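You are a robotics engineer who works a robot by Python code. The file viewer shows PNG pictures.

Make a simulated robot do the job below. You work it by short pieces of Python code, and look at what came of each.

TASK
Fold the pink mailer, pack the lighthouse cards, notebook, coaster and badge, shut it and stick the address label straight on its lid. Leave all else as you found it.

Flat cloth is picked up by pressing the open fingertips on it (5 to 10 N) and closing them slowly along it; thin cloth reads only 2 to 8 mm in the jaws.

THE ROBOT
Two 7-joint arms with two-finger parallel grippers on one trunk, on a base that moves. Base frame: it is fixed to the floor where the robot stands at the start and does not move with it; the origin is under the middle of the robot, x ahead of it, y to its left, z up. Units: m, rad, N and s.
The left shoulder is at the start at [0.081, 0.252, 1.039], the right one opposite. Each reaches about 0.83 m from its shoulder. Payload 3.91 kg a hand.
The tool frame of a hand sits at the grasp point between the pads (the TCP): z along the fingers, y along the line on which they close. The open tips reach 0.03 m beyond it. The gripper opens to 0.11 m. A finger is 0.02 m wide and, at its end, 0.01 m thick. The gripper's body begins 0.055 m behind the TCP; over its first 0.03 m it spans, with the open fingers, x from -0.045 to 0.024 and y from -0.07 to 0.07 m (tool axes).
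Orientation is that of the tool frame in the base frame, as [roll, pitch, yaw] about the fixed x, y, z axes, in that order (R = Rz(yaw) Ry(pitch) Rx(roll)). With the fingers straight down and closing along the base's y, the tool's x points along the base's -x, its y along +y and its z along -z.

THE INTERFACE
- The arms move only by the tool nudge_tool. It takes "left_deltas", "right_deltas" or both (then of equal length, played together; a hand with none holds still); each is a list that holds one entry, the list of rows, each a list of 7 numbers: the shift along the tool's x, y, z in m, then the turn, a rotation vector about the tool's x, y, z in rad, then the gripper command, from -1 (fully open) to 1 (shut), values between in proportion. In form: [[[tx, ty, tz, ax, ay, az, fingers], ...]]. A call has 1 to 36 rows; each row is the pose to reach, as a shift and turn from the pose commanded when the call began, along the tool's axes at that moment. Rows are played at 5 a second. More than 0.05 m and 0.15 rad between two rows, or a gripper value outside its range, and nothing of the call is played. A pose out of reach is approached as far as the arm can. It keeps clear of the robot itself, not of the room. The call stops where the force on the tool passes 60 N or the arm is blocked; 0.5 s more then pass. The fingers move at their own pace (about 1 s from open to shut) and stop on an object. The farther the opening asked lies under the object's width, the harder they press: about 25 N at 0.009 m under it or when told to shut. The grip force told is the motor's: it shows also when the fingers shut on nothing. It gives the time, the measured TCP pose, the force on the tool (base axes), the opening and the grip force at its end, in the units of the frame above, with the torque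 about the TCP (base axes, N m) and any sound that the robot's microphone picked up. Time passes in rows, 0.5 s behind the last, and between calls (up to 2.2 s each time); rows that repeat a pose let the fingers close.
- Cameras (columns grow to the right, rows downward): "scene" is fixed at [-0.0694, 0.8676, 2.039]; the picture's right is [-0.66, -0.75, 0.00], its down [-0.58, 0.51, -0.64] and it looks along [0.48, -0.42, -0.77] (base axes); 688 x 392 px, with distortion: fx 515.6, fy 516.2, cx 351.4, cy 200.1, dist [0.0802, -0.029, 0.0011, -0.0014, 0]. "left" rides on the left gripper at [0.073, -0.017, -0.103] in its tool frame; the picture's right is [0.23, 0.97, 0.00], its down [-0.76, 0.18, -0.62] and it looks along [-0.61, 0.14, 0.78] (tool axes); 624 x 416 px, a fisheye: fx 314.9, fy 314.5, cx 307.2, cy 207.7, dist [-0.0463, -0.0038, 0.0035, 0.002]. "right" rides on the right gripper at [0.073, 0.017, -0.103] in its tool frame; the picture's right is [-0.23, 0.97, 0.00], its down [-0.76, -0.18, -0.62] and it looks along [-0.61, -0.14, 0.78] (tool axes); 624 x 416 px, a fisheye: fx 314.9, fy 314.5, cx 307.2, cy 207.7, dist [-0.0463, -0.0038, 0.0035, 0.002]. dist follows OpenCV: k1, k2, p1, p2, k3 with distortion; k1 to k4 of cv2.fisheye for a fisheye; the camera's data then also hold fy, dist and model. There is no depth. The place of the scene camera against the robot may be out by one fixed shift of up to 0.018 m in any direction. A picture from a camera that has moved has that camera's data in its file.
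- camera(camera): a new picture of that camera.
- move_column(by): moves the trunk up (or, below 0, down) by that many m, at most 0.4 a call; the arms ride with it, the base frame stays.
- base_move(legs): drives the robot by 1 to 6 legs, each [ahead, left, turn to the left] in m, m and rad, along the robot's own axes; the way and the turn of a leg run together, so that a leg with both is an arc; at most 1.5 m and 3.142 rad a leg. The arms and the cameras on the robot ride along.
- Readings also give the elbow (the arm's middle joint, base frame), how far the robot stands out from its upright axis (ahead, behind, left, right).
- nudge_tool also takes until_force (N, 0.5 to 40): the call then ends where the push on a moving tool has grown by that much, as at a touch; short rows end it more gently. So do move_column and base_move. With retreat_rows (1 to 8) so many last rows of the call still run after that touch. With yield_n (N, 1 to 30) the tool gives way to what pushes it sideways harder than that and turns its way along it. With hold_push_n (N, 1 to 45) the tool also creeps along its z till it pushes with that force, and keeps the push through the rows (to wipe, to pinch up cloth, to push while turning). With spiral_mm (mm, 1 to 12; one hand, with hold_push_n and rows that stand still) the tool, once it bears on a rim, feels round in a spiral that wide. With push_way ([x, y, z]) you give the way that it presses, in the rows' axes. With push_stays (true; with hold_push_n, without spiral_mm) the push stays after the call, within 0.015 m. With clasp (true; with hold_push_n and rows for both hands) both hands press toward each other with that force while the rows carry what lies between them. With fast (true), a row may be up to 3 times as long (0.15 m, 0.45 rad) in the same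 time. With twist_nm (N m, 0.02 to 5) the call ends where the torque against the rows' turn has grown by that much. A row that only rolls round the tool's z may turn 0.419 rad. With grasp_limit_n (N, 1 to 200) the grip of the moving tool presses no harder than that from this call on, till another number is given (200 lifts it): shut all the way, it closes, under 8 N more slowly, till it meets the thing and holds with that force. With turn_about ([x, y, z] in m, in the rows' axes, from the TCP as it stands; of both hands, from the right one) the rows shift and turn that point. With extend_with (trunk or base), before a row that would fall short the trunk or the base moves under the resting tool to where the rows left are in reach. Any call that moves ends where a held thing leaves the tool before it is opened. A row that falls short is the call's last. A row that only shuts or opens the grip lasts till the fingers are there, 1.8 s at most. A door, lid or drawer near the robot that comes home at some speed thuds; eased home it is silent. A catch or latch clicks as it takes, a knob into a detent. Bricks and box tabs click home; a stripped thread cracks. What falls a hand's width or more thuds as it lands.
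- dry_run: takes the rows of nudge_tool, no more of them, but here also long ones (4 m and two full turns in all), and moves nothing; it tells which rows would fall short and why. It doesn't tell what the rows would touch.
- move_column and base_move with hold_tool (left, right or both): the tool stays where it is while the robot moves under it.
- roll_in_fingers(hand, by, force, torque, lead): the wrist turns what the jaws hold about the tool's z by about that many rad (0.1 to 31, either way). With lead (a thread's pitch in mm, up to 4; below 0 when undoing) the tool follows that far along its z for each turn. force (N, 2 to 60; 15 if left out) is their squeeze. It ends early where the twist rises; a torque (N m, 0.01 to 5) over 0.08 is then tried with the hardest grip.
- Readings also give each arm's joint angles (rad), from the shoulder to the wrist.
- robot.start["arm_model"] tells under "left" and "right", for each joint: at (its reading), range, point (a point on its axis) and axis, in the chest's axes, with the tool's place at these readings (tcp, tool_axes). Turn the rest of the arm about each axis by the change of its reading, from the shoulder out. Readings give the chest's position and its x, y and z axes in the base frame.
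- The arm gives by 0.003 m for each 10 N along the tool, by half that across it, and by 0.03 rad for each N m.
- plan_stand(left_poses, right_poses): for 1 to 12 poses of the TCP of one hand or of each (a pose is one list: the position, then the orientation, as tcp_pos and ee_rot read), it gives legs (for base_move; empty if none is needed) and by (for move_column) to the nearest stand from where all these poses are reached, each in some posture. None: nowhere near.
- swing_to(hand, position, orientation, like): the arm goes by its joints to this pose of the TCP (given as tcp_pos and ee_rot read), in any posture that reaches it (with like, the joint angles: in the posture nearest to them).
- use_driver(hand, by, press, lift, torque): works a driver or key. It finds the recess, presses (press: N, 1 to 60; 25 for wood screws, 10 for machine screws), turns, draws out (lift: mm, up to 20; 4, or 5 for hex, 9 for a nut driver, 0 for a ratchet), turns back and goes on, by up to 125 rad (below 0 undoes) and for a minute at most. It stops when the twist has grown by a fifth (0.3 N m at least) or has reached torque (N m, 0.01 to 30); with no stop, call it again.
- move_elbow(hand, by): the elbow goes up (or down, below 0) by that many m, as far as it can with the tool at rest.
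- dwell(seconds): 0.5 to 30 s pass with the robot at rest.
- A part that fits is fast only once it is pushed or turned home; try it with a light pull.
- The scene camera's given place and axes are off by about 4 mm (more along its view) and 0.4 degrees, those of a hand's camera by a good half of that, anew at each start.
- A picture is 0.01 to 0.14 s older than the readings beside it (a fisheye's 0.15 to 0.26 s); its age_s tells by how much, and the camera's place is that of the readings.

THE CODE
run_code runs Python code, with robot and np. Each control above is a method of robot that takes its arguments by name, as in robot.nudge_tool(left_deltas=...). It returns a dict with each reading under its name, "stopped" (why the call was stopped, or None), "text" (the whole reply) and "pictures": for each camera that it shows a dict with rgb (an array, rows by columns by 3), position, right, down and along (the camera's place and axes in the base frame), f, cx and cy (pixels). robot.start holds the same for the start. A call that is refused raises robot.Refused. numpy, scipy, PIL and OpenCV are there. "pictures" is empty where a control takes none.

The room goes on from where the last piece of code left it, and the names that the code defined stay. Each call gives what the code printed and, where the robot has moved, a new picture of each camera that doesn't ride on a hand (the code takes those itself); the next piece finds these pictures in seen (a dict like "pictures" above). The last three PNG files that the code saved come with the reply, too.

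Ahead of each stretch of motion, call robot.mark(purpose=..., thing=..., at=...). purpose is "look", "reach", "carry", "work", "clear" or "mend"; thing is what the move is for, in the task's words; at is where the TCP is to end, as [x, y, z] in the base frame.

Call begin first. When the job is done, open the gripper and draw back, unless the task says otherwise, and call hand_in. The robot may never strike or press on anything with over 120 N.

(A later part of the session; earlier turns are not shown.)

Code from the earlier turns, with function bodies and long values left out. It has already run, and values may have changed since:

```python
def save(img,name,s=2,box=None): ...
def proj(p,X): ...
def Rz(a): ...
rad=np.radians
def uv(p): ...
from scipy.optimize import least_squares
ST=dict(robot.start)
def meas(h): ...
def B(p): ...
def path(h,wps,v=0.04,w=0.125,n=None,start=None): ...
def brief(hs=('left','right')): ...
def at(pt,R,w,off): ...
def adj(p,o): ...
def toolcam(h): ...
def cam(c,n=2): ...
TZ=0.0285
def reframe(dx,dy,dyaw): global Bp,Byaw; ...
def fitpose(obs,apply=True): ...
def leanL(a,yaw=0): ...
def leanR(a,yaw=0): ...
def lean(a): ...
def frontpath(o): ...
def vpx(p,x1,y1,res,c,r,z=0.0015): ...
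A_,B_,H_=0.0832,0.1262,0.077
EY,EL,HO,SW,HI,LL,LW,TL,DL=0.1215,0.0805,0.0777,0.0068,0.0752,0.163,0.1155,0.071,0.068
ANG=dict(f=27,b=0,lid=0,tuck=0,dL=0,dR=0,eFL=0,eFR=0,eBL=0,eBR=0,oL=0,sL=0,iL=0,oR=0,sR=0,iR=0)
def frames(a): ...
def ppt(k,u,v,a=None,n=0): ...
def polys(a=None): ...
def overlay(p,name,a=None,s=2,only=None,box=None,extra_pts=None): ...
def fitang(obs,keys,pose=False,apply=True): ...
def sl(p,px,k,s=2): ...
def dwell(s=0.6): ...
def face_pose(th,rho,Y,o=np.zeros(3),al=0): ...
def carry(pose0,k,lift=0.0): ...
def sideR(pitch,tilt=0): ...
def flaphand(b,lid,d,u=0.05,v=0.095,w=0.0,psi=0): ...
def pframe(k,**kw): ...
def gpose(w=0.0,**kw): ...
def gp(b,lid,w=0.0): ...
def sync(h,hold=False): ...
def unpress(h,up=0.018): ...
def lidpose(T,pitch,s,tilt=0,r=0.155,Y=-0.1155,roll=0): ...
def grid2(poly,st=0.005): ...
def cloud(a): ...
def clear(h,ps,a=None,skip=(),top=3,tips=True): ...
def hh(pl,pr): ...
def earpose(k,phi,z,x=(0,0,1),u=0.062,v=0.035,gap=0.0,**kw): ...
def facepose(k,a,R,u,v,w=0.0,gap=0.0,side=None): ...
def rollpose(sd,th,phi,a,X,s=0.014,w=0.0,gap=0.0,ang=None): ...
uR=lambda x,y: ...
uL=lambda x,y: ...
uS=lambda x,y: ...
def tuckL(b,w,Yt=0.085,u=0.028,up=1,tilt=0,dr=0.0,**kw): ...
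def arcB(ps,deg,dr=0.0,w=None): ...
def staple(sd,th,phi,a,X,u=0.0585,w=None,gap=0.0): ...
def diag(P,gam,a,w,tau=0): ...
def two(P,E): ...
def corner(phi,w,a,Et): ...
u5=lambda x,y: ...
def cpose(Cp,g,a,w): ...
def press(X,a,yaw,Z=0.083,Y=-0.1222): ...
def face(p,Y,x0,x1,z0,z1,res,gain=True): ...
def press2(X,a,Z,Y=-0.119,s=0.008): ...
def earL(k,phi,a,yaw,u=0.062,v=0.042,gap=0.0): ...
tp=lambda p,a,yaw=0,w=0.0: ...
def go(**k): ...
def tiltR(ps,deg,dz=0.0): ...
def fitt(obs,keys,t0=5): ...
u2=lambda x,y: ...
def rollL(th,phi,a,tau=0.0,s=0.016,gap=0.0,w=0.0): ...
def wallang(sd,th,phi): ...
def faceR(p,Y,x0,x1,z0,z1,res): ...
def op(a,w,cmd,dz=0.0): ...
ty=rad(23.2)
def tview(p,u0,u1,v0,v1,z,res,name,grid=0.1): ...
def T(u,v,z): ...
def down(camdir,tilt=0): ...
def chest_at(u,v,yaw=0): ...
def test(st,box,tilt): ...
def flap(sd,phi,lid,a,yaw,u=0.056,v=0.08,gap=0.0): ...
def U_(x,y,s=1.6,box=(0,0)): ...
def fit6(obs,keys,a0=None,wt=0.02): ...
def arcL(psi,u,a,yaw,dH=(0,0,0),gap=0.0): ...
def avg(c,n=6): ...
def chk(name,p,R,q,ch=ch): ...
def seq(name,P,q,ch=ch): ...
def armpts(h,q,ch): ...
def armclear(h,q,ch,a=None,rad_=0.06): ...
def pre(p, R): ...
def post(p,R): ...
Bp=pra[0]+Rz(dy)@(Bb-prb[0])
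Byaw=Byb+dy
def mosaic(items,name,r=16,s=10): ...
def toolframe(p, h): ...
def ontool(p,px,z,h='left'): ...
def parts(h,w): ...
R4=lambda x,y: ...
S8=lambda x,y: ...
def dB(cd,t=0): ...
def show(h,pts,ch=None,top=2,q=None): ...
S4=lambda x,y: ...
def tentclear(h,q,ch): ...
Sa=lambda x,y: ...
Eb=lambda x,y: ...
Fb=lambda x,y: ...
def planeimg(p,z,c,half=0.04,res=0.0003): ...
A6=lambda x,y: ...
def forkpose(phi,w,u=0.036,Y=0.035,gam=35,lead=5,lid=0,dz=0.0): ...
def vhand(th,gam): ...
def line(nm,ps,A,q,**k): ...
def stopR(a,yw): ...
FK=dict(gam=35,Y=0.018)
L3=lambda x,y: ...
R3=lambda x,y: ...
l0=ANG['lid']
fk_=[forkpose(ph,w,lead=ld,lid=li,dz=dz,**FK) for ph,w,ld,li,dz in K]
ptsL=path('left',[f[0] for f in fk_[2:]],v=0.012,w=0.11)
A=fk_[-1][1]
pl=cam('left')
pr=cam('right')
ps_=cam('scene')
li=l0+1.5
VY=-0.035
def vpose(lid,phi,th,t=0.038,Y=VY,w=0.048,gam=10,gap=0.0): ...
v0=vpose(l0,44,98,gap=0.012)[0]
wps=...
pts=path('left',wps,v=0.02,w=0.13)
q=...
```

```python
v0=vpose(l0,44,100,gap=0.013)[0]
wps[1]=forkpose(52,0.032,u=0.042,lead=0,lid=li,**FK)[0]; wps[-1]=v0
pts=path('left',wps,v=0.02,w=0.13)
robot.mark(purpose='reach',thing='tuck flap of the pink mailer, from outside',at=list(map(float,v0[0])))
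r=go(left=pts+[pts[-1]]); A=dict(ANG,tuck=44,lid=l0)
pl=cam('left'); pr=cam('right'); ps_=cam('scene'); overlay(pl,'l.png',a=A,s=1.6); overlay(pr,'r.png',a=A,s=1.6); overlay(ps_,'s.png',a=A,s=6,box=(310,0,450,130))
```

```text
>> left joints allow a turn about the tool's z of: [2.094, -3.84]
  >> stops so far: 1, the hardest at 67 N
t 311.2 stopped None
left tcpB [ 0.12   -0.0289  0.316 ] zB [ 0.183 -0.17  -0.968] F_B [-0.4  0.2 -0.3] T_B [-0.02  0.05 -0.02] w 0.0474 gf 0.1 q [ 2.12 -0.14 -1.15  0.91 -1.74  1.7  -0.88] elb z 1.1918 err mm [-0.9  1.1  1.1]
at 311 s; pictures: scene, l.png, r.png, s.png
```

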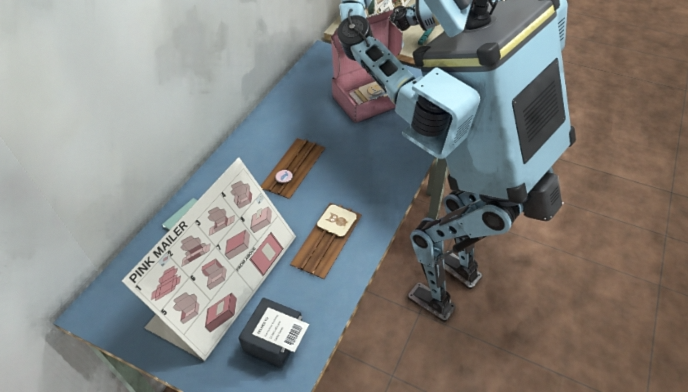

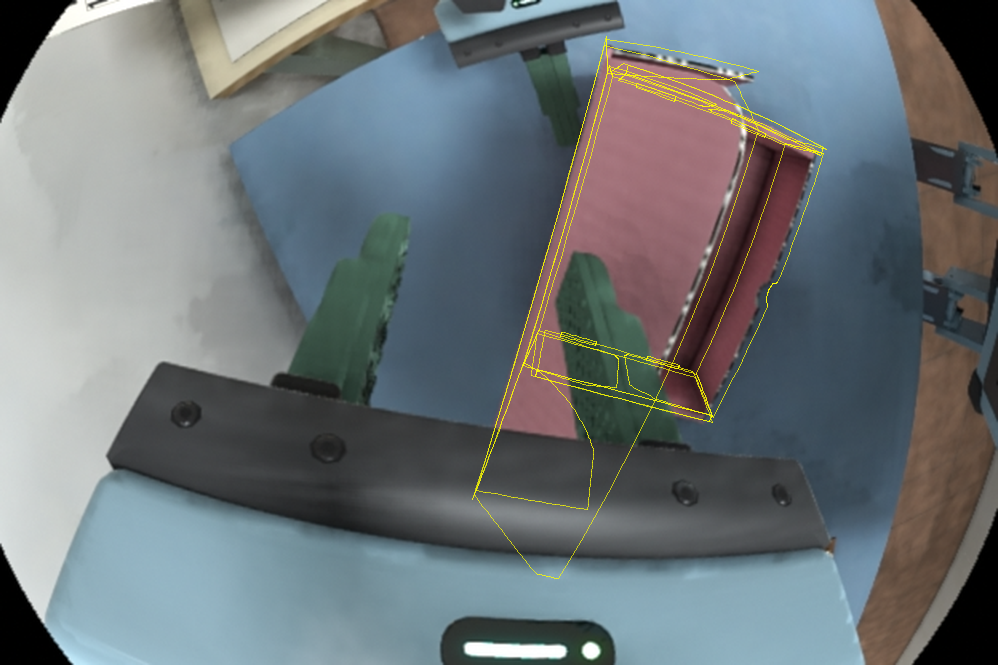

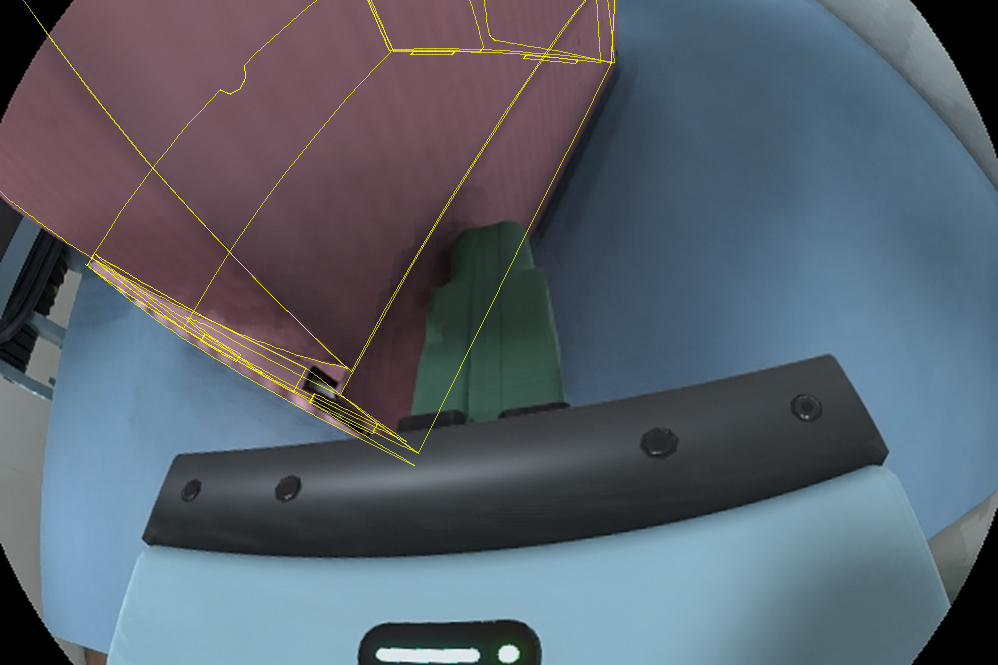

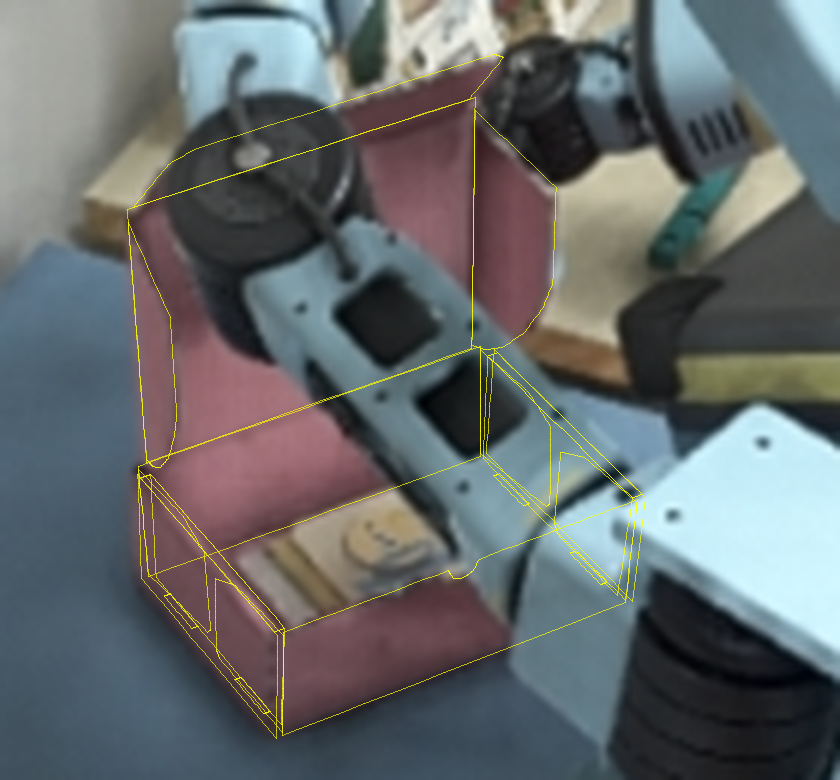

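```python
K=[(l0,40,100),(6,60,101),(14,78,103),(24,86,106),(36,90,110)]
V=[vpose(*k) for k in K]
q=np.array(ST['left_joint angles'])
for (ps,A),k in zip(V,K): q=line(str(k),ps,A,q,skip=('tuck',))
pts=path('left',[v[0] for v in V],v=0.013)
robot.mark(purpose='work',thing='lid of the pink mailer',at=list(map(float,pts[-1][0])))
r=go(left=pts+[pts[-1]]); A=V[-1][1]; brief(['right'])
pl=cam('left'); pr=cam('right'); ps_=cam('scene'); overlay(pl,'l.png',a=A,s=1.6); overlay(pr,'r.png',a=A,s=1.6); overlay(ps_,'s.png',a=A,s=6,box=(310,0,450,130))
```

```text
(2.1288012199652173, 40, 100) [ 0.113 -0.03   0.308] tip+/lid 35 tip-/lid 54 fin+/lid 54 forearm/tuck 109 [ 2.09 -0.13 -1.15  0.96 -1.74  1.7  -0.85] 
(6, 60, 101) [ 0.089 -0.03   0.299] tip+/lid 33 tip-/lid 39 fin+/lid 50 forearm/tuck 111 [ 2.05 -0.05 -1.15  1.17 -1.74  1.71 -0.74] 
(14, 78, 103) [ 0.057 -0.03   0.282] tip-/lid 22 tip+/lid 32 fin-/lid 37 forearm/tuck 118 [ 1.99  0.04 -1.16  1.41 -1.77  1.69 -0.61] 
(24, 86, 106) [ 0.027 -0.03   0.264] tip-/lid 14 fin-/lid 26 tip+/lid 32 forearm/tuck 127 [ 1.94  0.11 -1.18  1.62 -1.81  1.67 -0.5 ] 
(36, 90, 110) [-0.004 -0.03   0.242] tip-/lid 13 fin-/lid 20 tip+/lid 33 forearm/tuck 136 [ 1.89  0.18 -1.22  1.83 -1.89  1.64 -0.39] 
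  >> left joints allow a turn about the tool's z of: [2.618, -3.491]
  >> stops so far: 1, the hardest at 67 N
t 314.0 stopped None
left tcpB [-0.0049 -0.029   0.2434] zB [ 0.349 -0.173 -0.921] F_B [1.  0.7 4.4] T_B [0.03 0.05 0.03] w 0.0475 gf 0.1 q [ 1.89  0.19 -1.22  1.84 -1.9   1.64 -0.38] elb z 1.1197 err mm [-1.1  1.1  1.4]
right tcpB [ 0.1157 -0.085   0.0693] zB [-0.46   0.79  -0.405] F_B [-0.8  0.5 -0.7] T_B [-0.02 -0.    0.02] w 0.0 gf 17.9 q [ 1.74  0.68 -1.74  1.18 -0.36  1.11 -1.82] elb z 1.0683 err mm [-0.7  0.4  1.9]
at 314 s; pictures: scene, l.png, r.png, s.png
```

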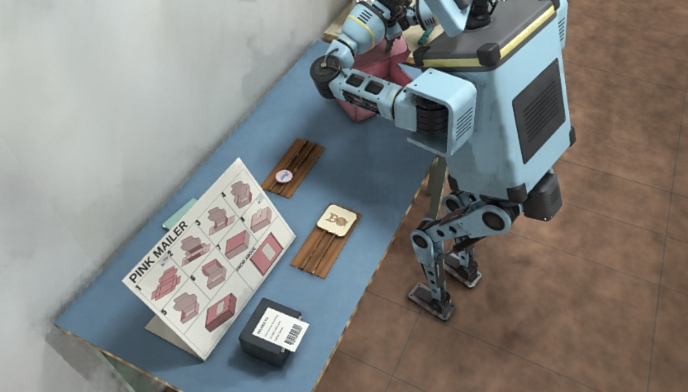

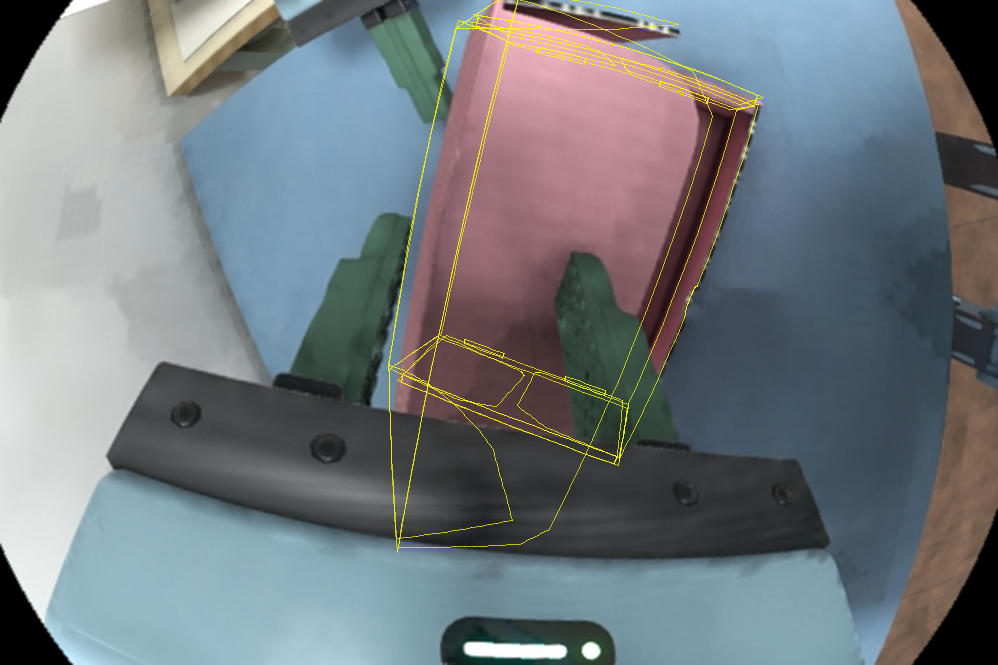

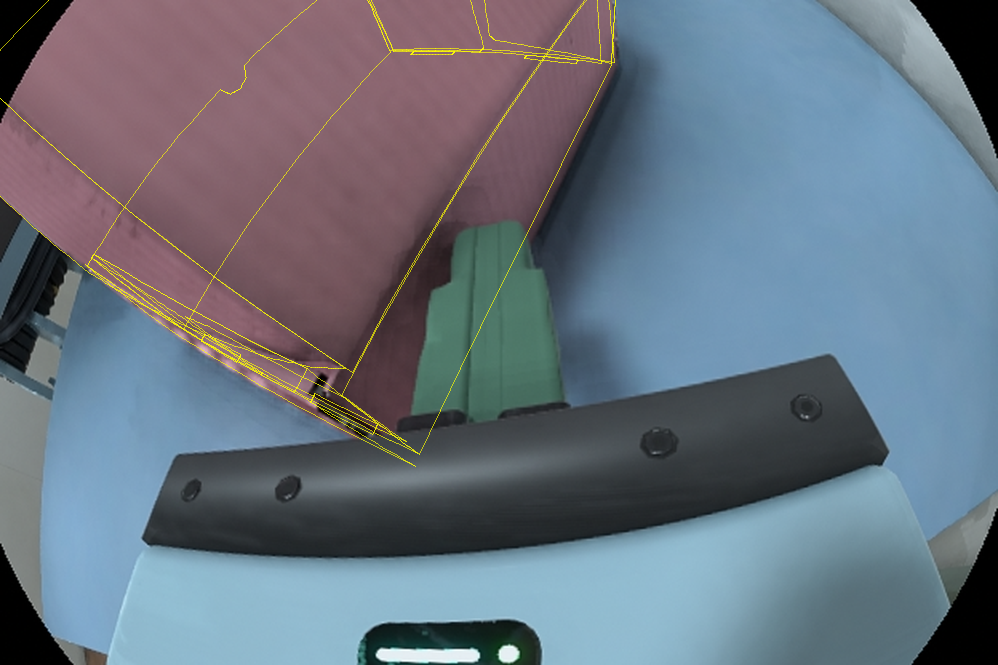

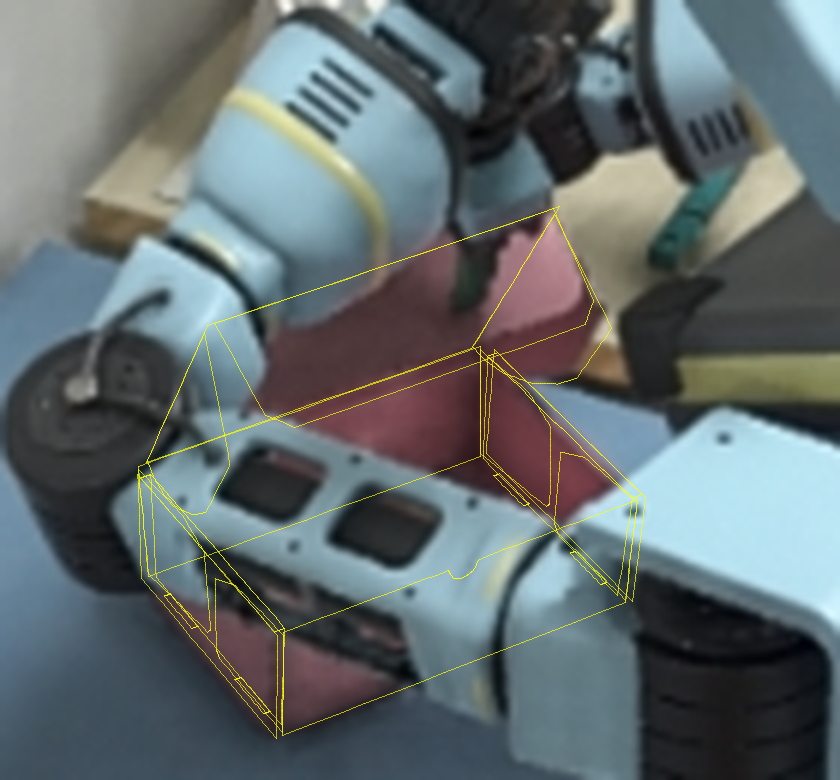

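```python
def fitl(obs,keys,a0=None,pose=0.0,apply=True):
    """obs: (pic,px,panel,u,v); u or v may be a pair = anywhere on that line"""
    a0=dict(a0 or ANG)
    def r(x):
        a=dict(a0); a.update(zip(keys,x[3:])); out=[]
        for p,px,k,u,v,*n in obs:
            ln=isinstance(u,tuple) or isinstance(v,tuple); N=400 if ln else 1
            us=np.linspace(*u,N) if isinstance(u,tuple) else np.full(N,u); vs=np.linspace(*v,N) if isinstance(v,tuple) else np.full(N,v)
            if k is None: P=np.c_[us,vs,np.full(N,0.0015)]
            else: o,e,s,nn=frames(a)[k]; P=o+us[:,None]*e+vs[:,None]*s+(n[0] if n else 0)*nn
            q=proj(p,Bp+(P@Rz(rad(x[2])).T+[x[0]/1000,x[1]/1000,0])@Rz(Byaw).T)-np.array(px)
            if ln:
                i=min(max(int(np.argmin((q**2).sum(1))),1),N-2); t=q[i+1]-q[i-1]; t/=np.linalg.norm(t); out.append(q[i,0]*t[1]-q[i,1]*t[0])
            else: out+=list(q[0])
        return np.r_[out,x[:3]*np.array([1,1,4])*(pose or 100)]
    f=least_squares(r,np.r_[0,0,0,[a0[k] for k in keys]],diff_step=1e-4,x_scale=1.0); print('pose',f.x[:3].round(2),{k:round(float(v),1) for k,v in zip(keys,f.x[3:])},'res',f.fun[:-3].round(1))
    a0.update(zip(keys,map(float,f.x[3:])))
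    if apply:
        ANG.update(a0)
        if pose: reframe(f.x[0]/1000,f.x[1]/1000,f.x[2])
    return a0
def tipon(k,sgn=1,h='left'):
    p,R=meas(h); w=ST[h+'_width']; o,e,s,n=frames(ANG)[k]; c=B(p+R@[0,sgn*(w/2+0.0045),TZ])-o; kk=n@(Rz(-Byaw)@R)
    return 'u %.4f v %.4f gap %.4f'%(c@e,c@s,-(c@n)-0.00125-0.0095*abs(kk[0])-0.0045*abs(kk[1]))
save(pl['rgb'],'l.png',4,(235,0,495,280)); save(pr['rgb'],'r.png',6,(130,170,290,290)); save(ps_['rgb'],'s.png',12,(370,20,430,85))
```

```text
at 314 s; pictures: l.png, r.png, s.png
```

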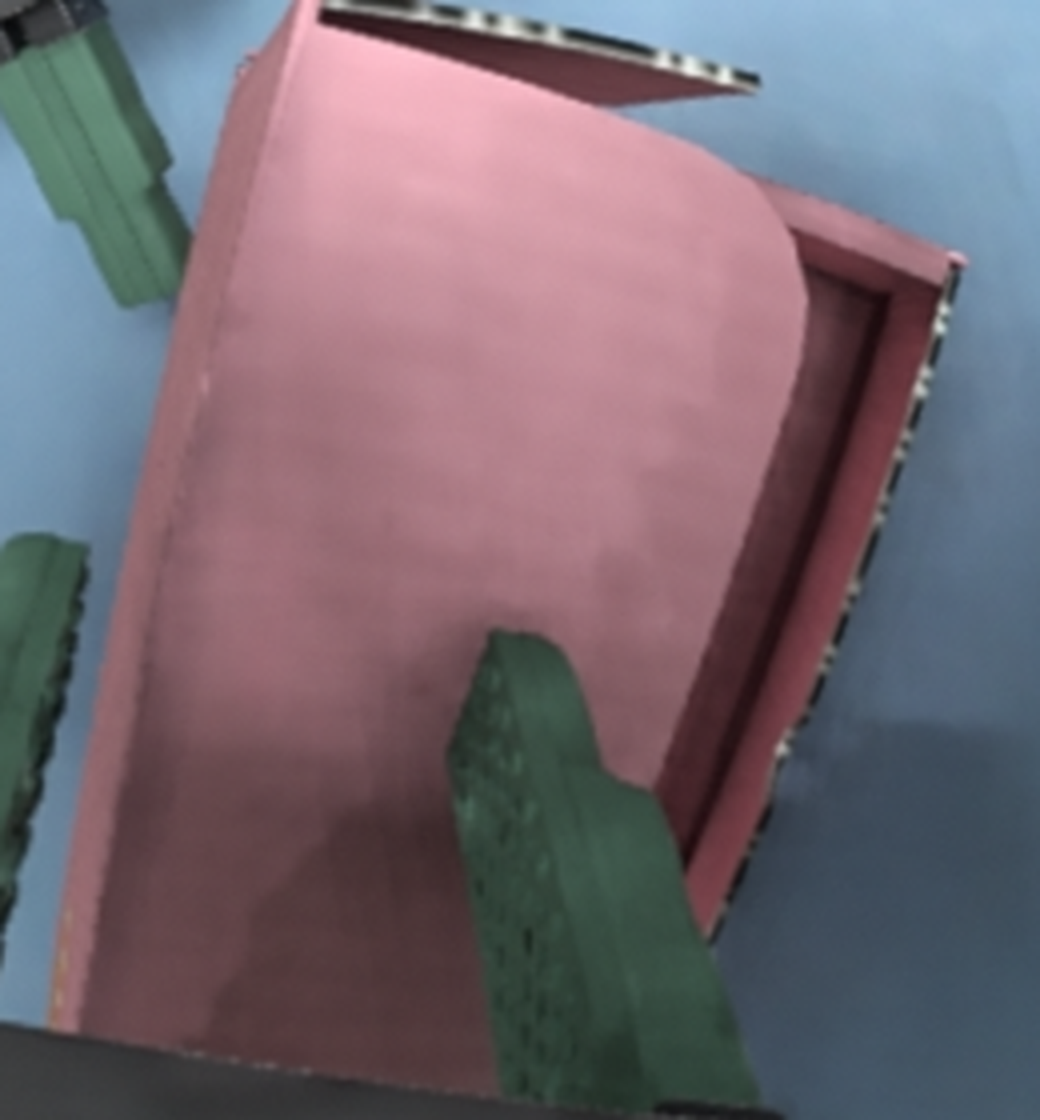

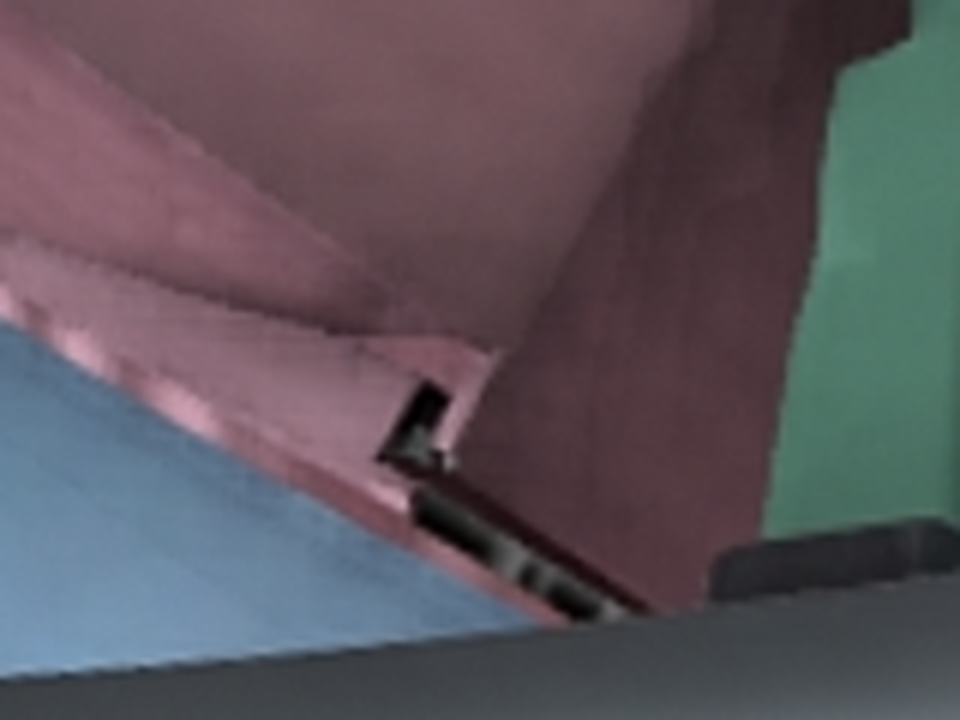

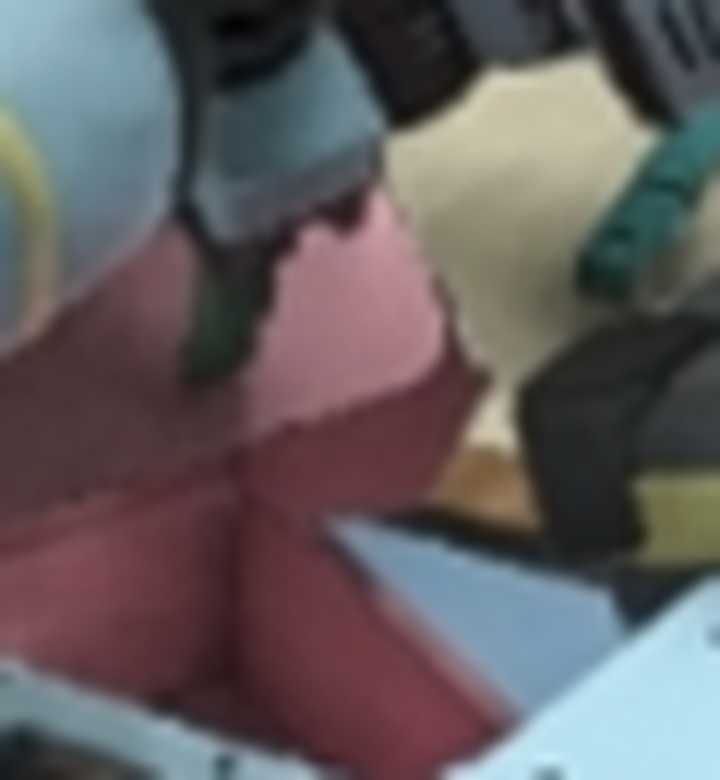

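```python
L4=lambda x,y:U_(x,y,4,(235,0)); R6=lambda x,y:U_(x,y,6,(130,170)); S12=lambda x,y:U_(x,y,12,(370,20)); VV=(-0.13,0.13); h_=-0.00125
obs=[(pl,L4(*p),'b',H_+0.001,VV,h_) for p in [(215,150),(130,530),(55,1000)]]+[(pl,L4(*p),'lid',LL+0.001,VV,h_) for p in [(285,80),(205,385),(80,1020)]]+[(pl,L4(*p),'tuck',TL,VV,h_) for p in [(785,400),(690,690)]]+[(pl,L4(*p),'f',H_,VV) for p in [(925,370),(745,870)]]+[(pl,L4(760,82),'dR',0.068,0.132)]+[(pr,R6(*p),'b',H_+0.001,VV,h_) for p in [(560,270),(690,30)]]+[(ps_,S12(*p),'tuck',TL,VV) for p in [(300,425),(100,490)]]+[(ps_,S12(487,378),'dR',0.068,0.132)]
ANG.update(V[-1][1]); fitl(obs,['b','lid','tuck','dR'],pose=0.5)
print(tipon('tuck'),'| rear',tipon('lid',-1),'| stop',tipon('b',-1,'right'))
overlay(pl,'l.png',s=4,box=(235,0,495,280))
```

```text
pose [-1.16 -0.79  0.85] {'b': 86.9, 'lid': 28.6, 'tuck': 94.9, 'dR': 83.3} res [-4.9 -3.4 -3.2 -2.2  0.3  2.1 -0.   0.4 -0.1  0.6 -1.5 -0.2  2.9  2.6  1.5  2.2  0.5  1.9]
u 0.0423 v -0.0329 gap -0.0007 | rear u 0.1576 v -0.0334 gap 0.0081 | stop u 0.0573 v -0.0654 gap 0.0051
at 314 s; pictures: l.png
```

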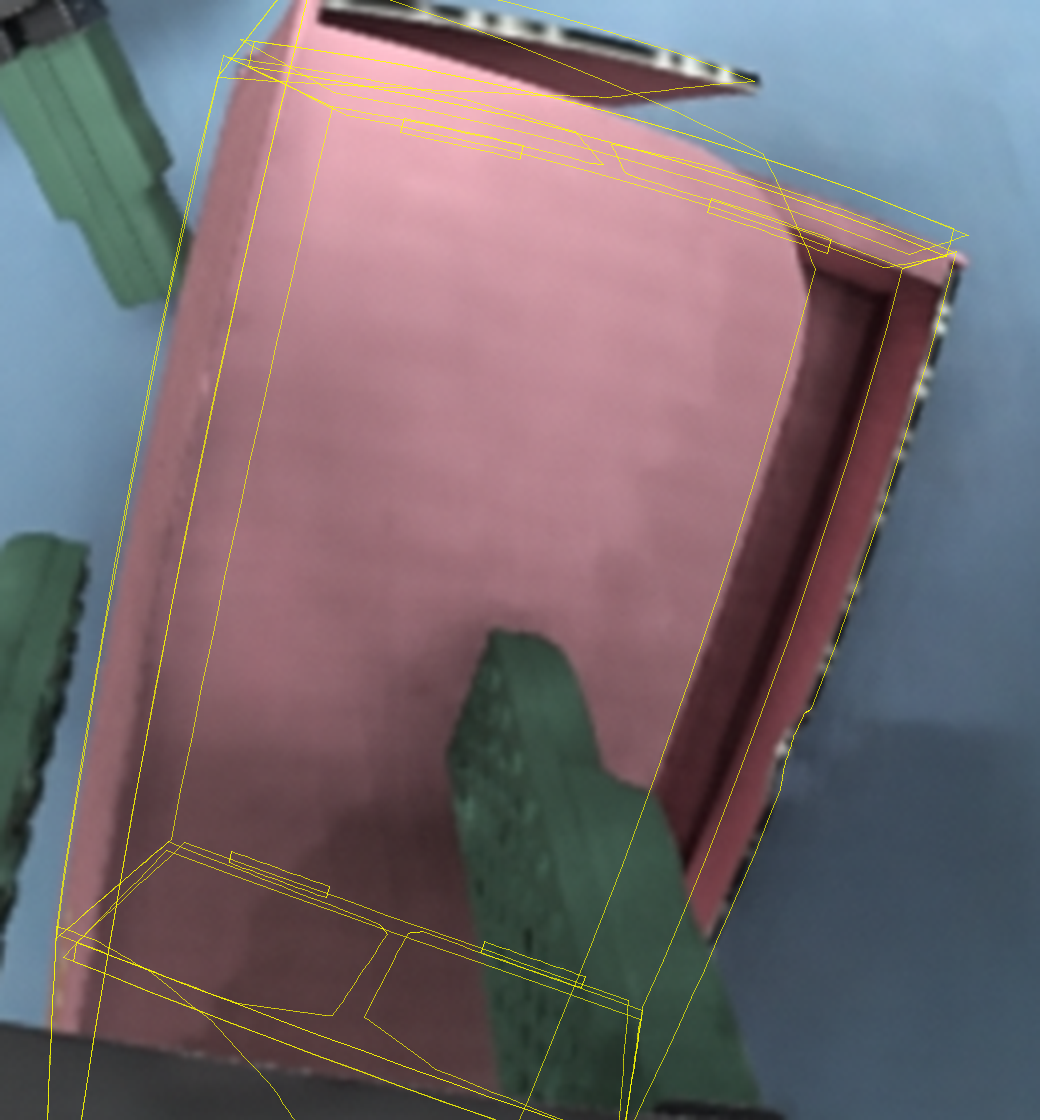

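```python
bb=ANG['b']; tot=ANG['b']+ANG['lid']; print(tot)
V=[]
for b_,tot,phi,th,w in [(86.5,124,96,112,0.051),(85.5,133,97,115,0.054),(84.5,143,98.5,118,0.057)]:
    ANG['b']=b_; V.append(vpose(tot-b_,phi,th,t=0.042,Y=-0.034,w=w))
q=np.array(ST['left_joint angles'])
for (ps,A) in V: q=line('',ps,A,q,skip=('tuck',)); print('   end',ppt('tuck',TL,0,A))
pts=path('left',[v[0] for v in V],v=0.012)
robot.mark(purpose='work',thing='lid of the pink mailer',at=list(map(float,pts[-1][0])))
r=go(left=pts+[pts[-1]]); A=V[-1][1]; brief(['right'])
pl=cam('left'); pr=cam('right'); ps_=cam('scene'); overlay(pl,'l.png',a=A,s=3,box=(200,0,520,290)); overlay(pr,'r.png',a=A,s=1.6); overlay(ps_,'s.png',a=A,s=6,box=(310,0,450,130))
```

```text
115.48029308188737
 [-0.021 -0.029  0.227] tip-/lid 11 fin-/lid 16 tip+/lid 36 forearm/lid 133 [ 1.86  0.21 -1.25  1.93 -1.95  1.63 -0.31] 
   end [-0.0576  0.      0.1684]
 [-0.036 -0.029  0.208] tip-/lid 12 fin-/lid 18 tip+/lid 35 forearm/lid 130 [ 1.82  0.25 -1.29  2.03 -2.04  1.6  -0.26] 
   end [-0.0675  0.      0.1436]
 [-0.048 -0.029  0.183] tip-/lid 12 fin-/lid 20 fin+/lid 32 forearm/lid 126 [ 1.78  0.27 -1.35  2.11 -2.15  1.57 -0.21] 
   end [-0.0734  0.      0.1143]
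  >> left joints allow a turn about the tool's z of: [3.491, -3.665]
  >> stops so far: 1, the hardest at 67 N
t 315.8 stopped None
left tcpB [-0.0456 -0.0282  0.1901] zB [ 0.486 -0.17  -0.858] F_B [ 6.1 -1.  16.3] T_B [ 0.2   0.15 -0.11] w 0.0602 gf 8.9 q [ 1.78  0.27 -1.34  2.12 -2.17  1.58 -0.2 ] elb z 1.0794 err mm [0.1 0.1 3.8]
right tcpB [ 0.1157 -0.0861  0.0696] zB [-0.448  0.797 -0.405] F_B [ 0.2 -0.1  0.1] T_B [ 0.02 -0.02  0.02] w 0.0 gf 17.9 q [ 1.74  0.68 -1.74  1.18 -0.36  1.11 -1.82] elb z 1.0683 err mm [-0.5  0.2  2.2]
at 316 s; pictures: scene, l.png, r.png, s.png
```

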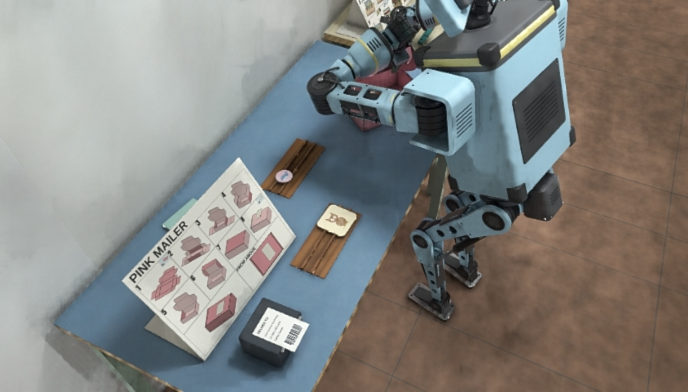

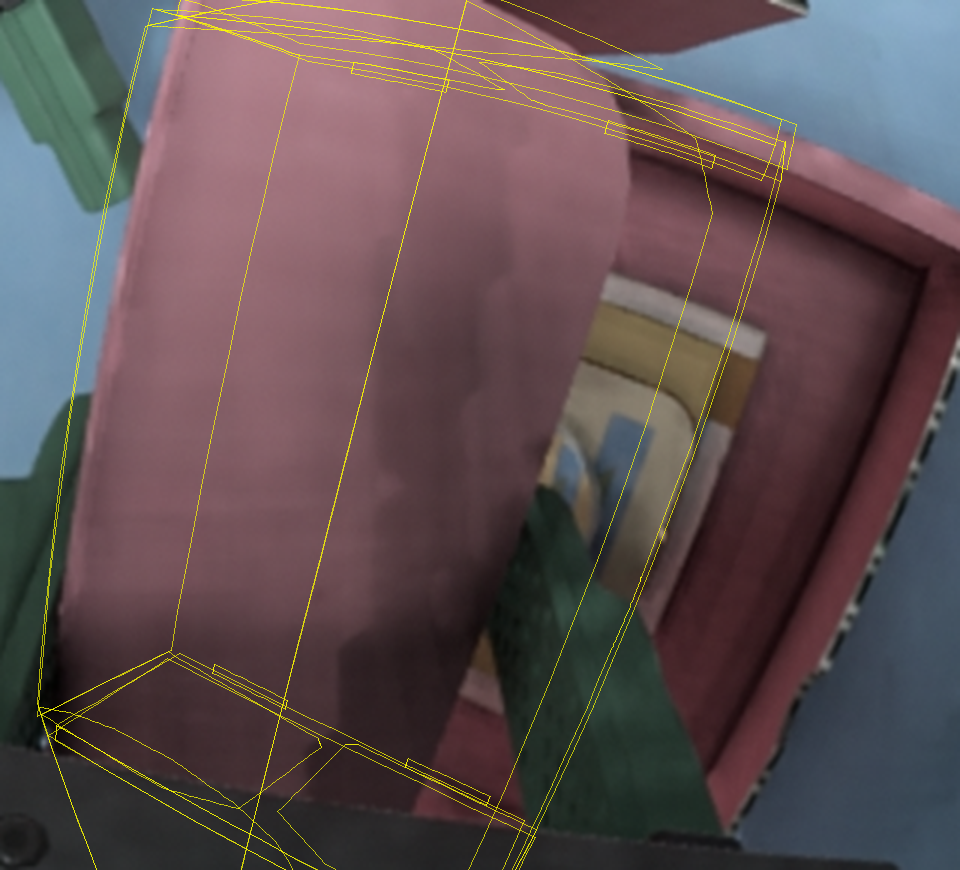

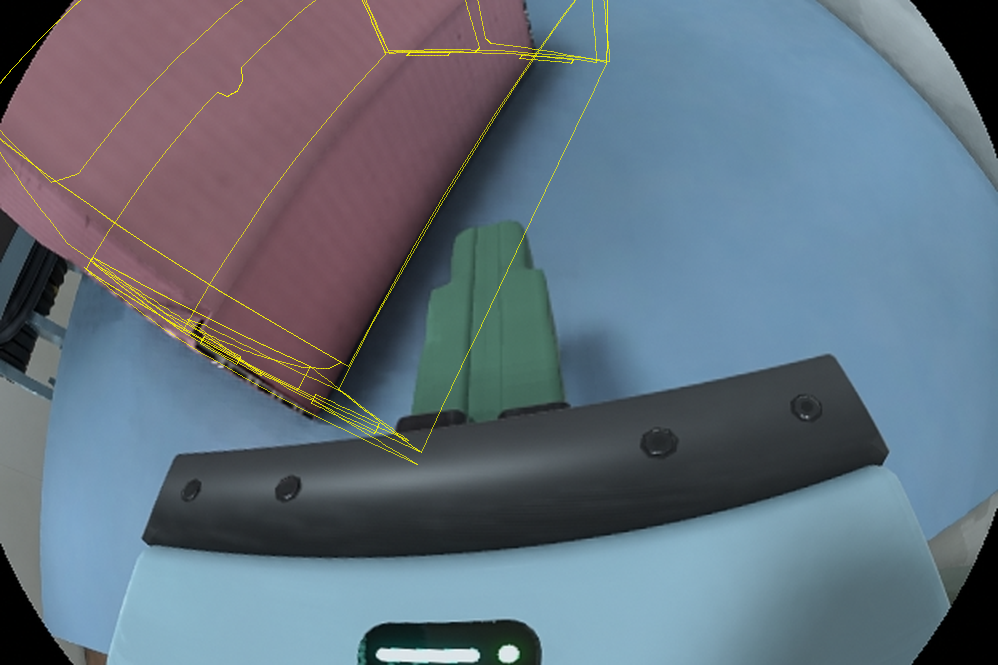

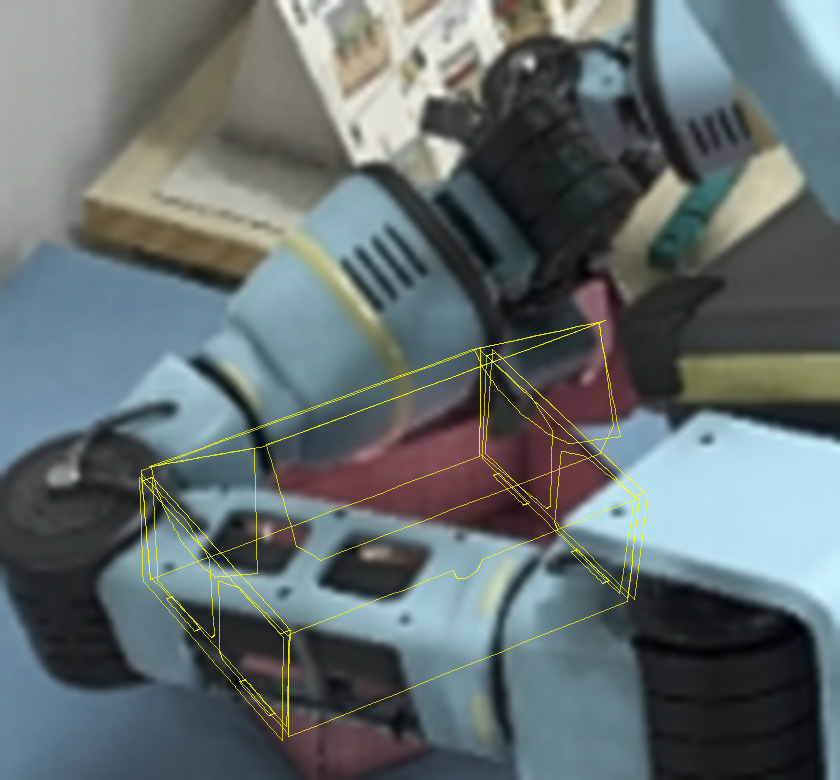

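```python
dwell(0.5); brief()
pl=avg('left',2); pr=avg('right',2); ps_=avg('scene',2)
save(pl['rgb'],'l.png',2); save(pr['rgb'],'r.png',3.4,(0,0,380,290)); save(ps_['rgb'],'s.png',8,(325,20,445,145))
```

```text
>> left_mean force: [5.51, -1.7, 15.91]
  >> right_mean force: [0.27, -0.16, -0.25]
  >> stops so far: 1, the hardest at 67 N
left F_B [ 5.73 -0.67 15.91] T_B [ 0.218  0.193 -0.08 ]
right F_B [ 0.29 -0.11 -0.25] T_B [-0.008 -0.012 -0.01 ]
left tcpB [-0.0455 -0.028   0.1896] zB [ 0.48  -0.169 -0.861] F_B [ 6.  -0.8 17.1] T_B [ 0.22  0.19 -0.08] w 0.0599 gf 8.6 q [ 1.78  0.27 -1.34  2.11 -2.16  1.58 -0.2 ] elb z 1.0794 err mm [0.2 0.2 3.3]
right tcpB [ 0.1158 -0.0862  0.0693] zB [-0.449  0.797 -0.405] F_B [-0.9 -1.1 -0.2] T_B [-0.01 -0.01 -0.01] w 0.0 gf 18.3 q [ 1.74  0.68 -1.74  1.18 -0.36  1.11 -1.82] elb z 1.0683 err mm [-0.4  0.1  1.9]
at 316 s; pictures: scene, l.png, r.png, s.png
```

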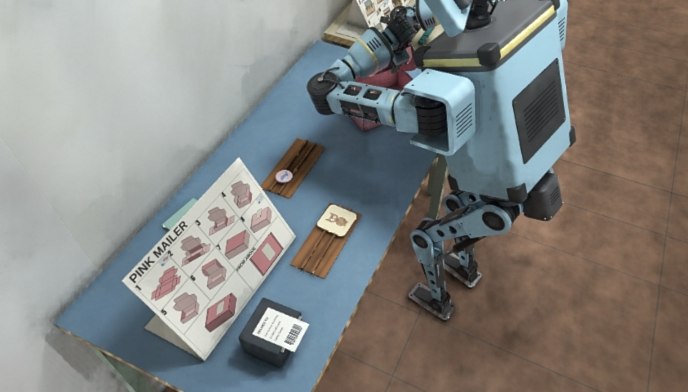

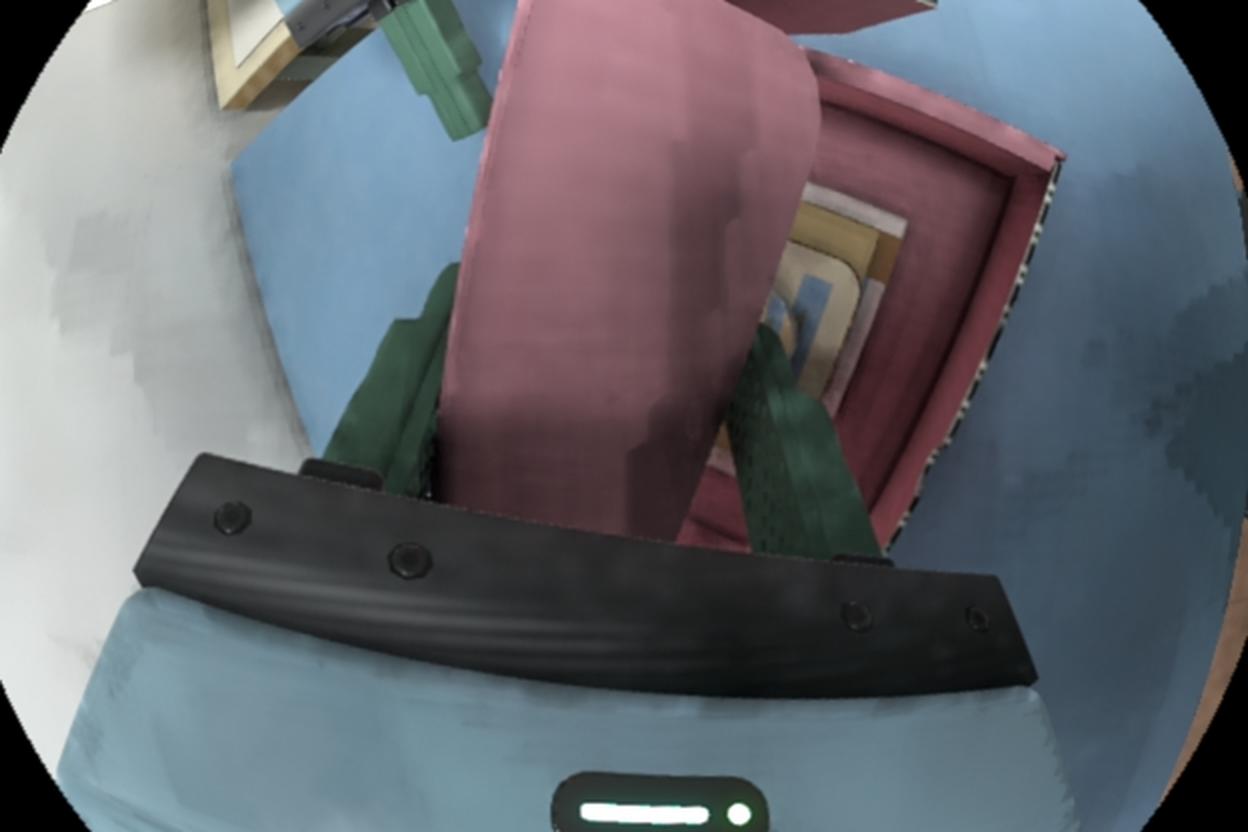

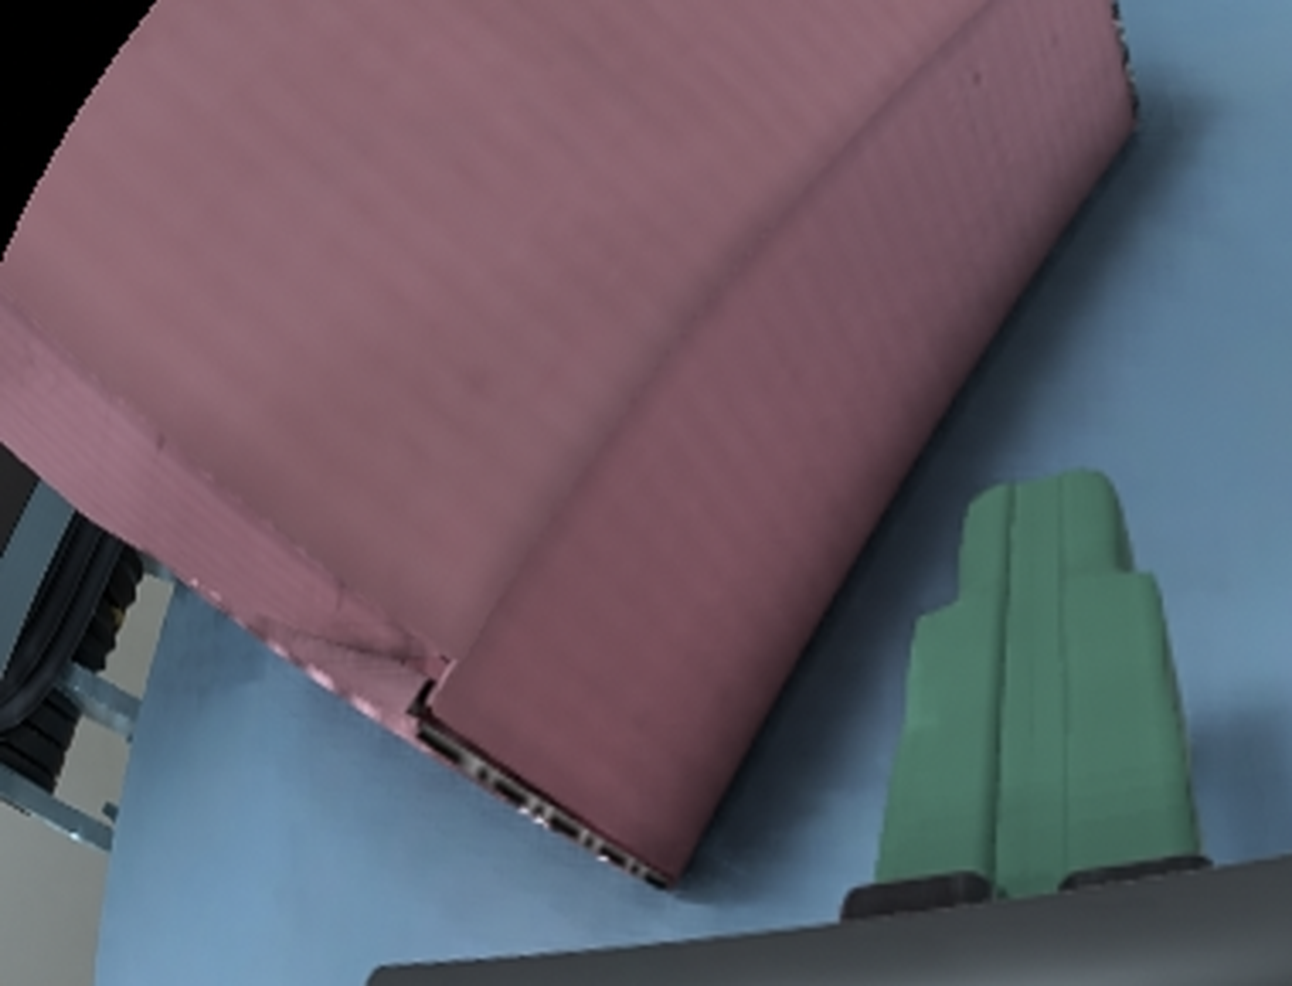

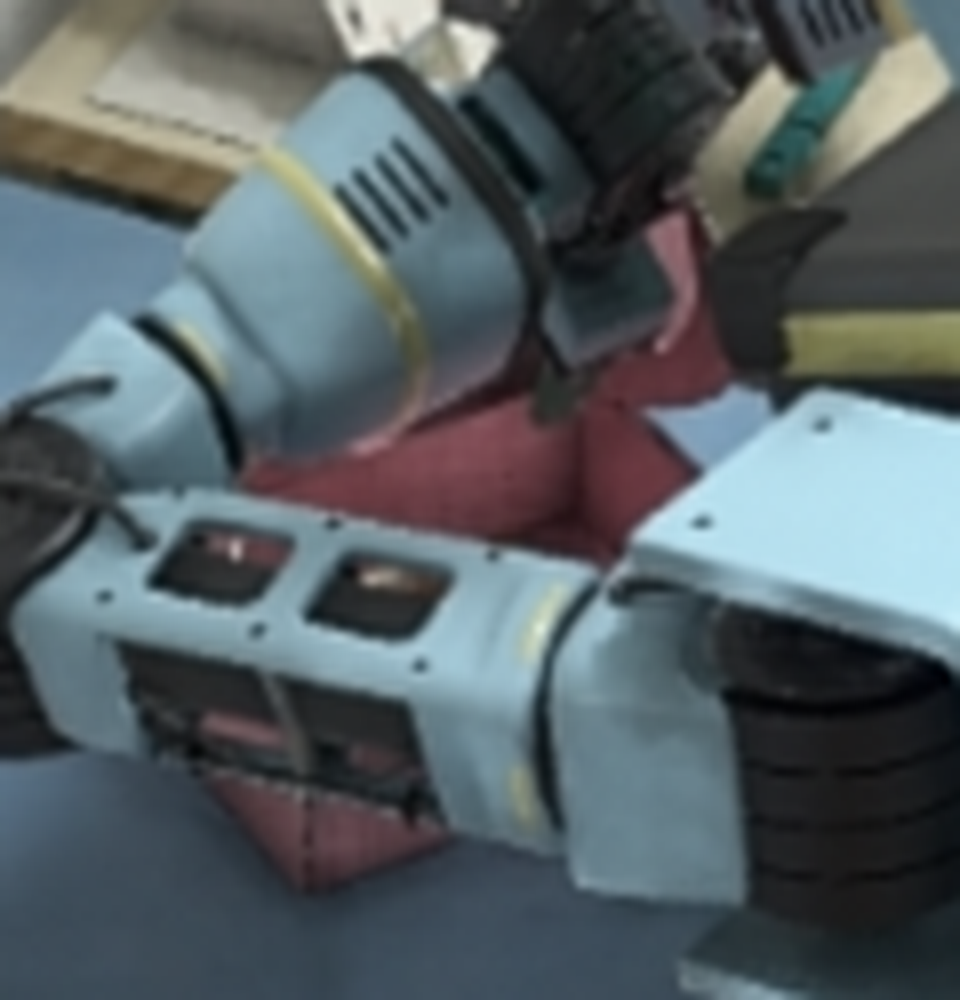

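```python
Rr=lambda x,y:U_(x,y,3.4); L2=lambda x,y:U_(x,y,2); S8=lambda x,y:U_(x,y,8,(325,20))
obs=[(pr,Rr(678,885),None,A_+0.001,-0.123),(pr,Rr(1135,125),None,A_+0.001,0.123),(pr,Rr(432,708),'b',H_,-0.123,h_)]+[(pr,Rr(*p),'b',H_+0.001,VV,h_) for p in [(560,510),(760,220),(960,30)]]+[(pr,Rr(*p),'lid',(0,0.17),-LW-0.001,h_) for p in [(330,580),(150,430),(20,300)]]\
 +[(pl,L2(1066,156),'oR',HO,-0.0815),(pl,L2(1013,178),None,-A_+0.001,-0.117)]+[(pl,L2(*p),'f',H_,VV) for p in [(1020,270),(900,535)]]+[(pl,L2(*p),'lid',LL+0.001,VV,h_) for p in [(505,70),(470,220),(443,400)]]+[(pl,L2(*p),'tuck',TL,VV,h_) for p in [(800,210),(750,350),(690,510)]]\
 +[(pl,L2(937,5),'dR',0.068,0.132),(pl,L2(840,33),'dR',0.068,0.072),(ps_,S8(305,890),None,-A_,B_),(ps_,S8(580,510),None,A_,-0.117)]
reframe(-0.05,0,0); ANG.update(b=89,lid=25,tuck=120)
fitl(obs,['b','lid','tuck','dR'],pose=0.01)
print(tipon('tuck'),'| rear',tipon('lid',-1),'| stop',tipon('b',-1,'right')); brief(); print(uv(Bp),np.degrees(Byaw-ty))
overlay(pl,'l.png',s=2); overlay(pr,'r.png',s=3.4,box=(0,0,380,290))
```

```text
pose [-0.1   0.88 -1.17] {'b': 87.2, 'lid': 27.9, 'tuck': 129.5, 'dR': 80.4} res [-1.1 -3.6  1.3 -1.5  1.2  0.4  1.5 -3.7  0.5 -1.1 -0.5  2.  -2.1 -3.5  2.4  0.4  1.9 -1.9 -0.5  0.4 -0.5 -0.3  0.4 -0.2  0.4  0.9  2.2 -1.   0.1  0.2 -0.8
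 -0.1]
u 0.0829 v -0.0341 gap -0.0125 | rear u 0.1093 v -0.0326 gap 0.0037 | stop u 0.0598 v -0.0635 gap 0.0571
left tcpB [ 0.0052 -0.0288  0.1896] zB [ 0.484 -0.159 -0.861] F_B [ 6.  -0.7 17.1] T_B [ 0.21  0.2  -0.08] w 0.0599 gf 8.6 q [ 1.78  0.27 -1.34  2.11 -2.16  1.58 -0.2 ] elb z 1.0794 err mm [0.2 0.2 3.3]
right tcpB [ 0.1677 -0.0836  0.0693] zB [-0.465  0.788 -0.405] F_B [-0.9 -1.1 -0.2] T_B [-0.01 -0.01 -0.01] w 0.0 gf 18.3 q [ 1.74  0.68 -1.74  1.18 -0.36  1.11 -1.82] elb z 1.0683 err mm [-0.4  0.1  1.9]
[ 0.262  -0.5443] -34.89240020444858
at 316 s; pictures: l.png, r.png
```

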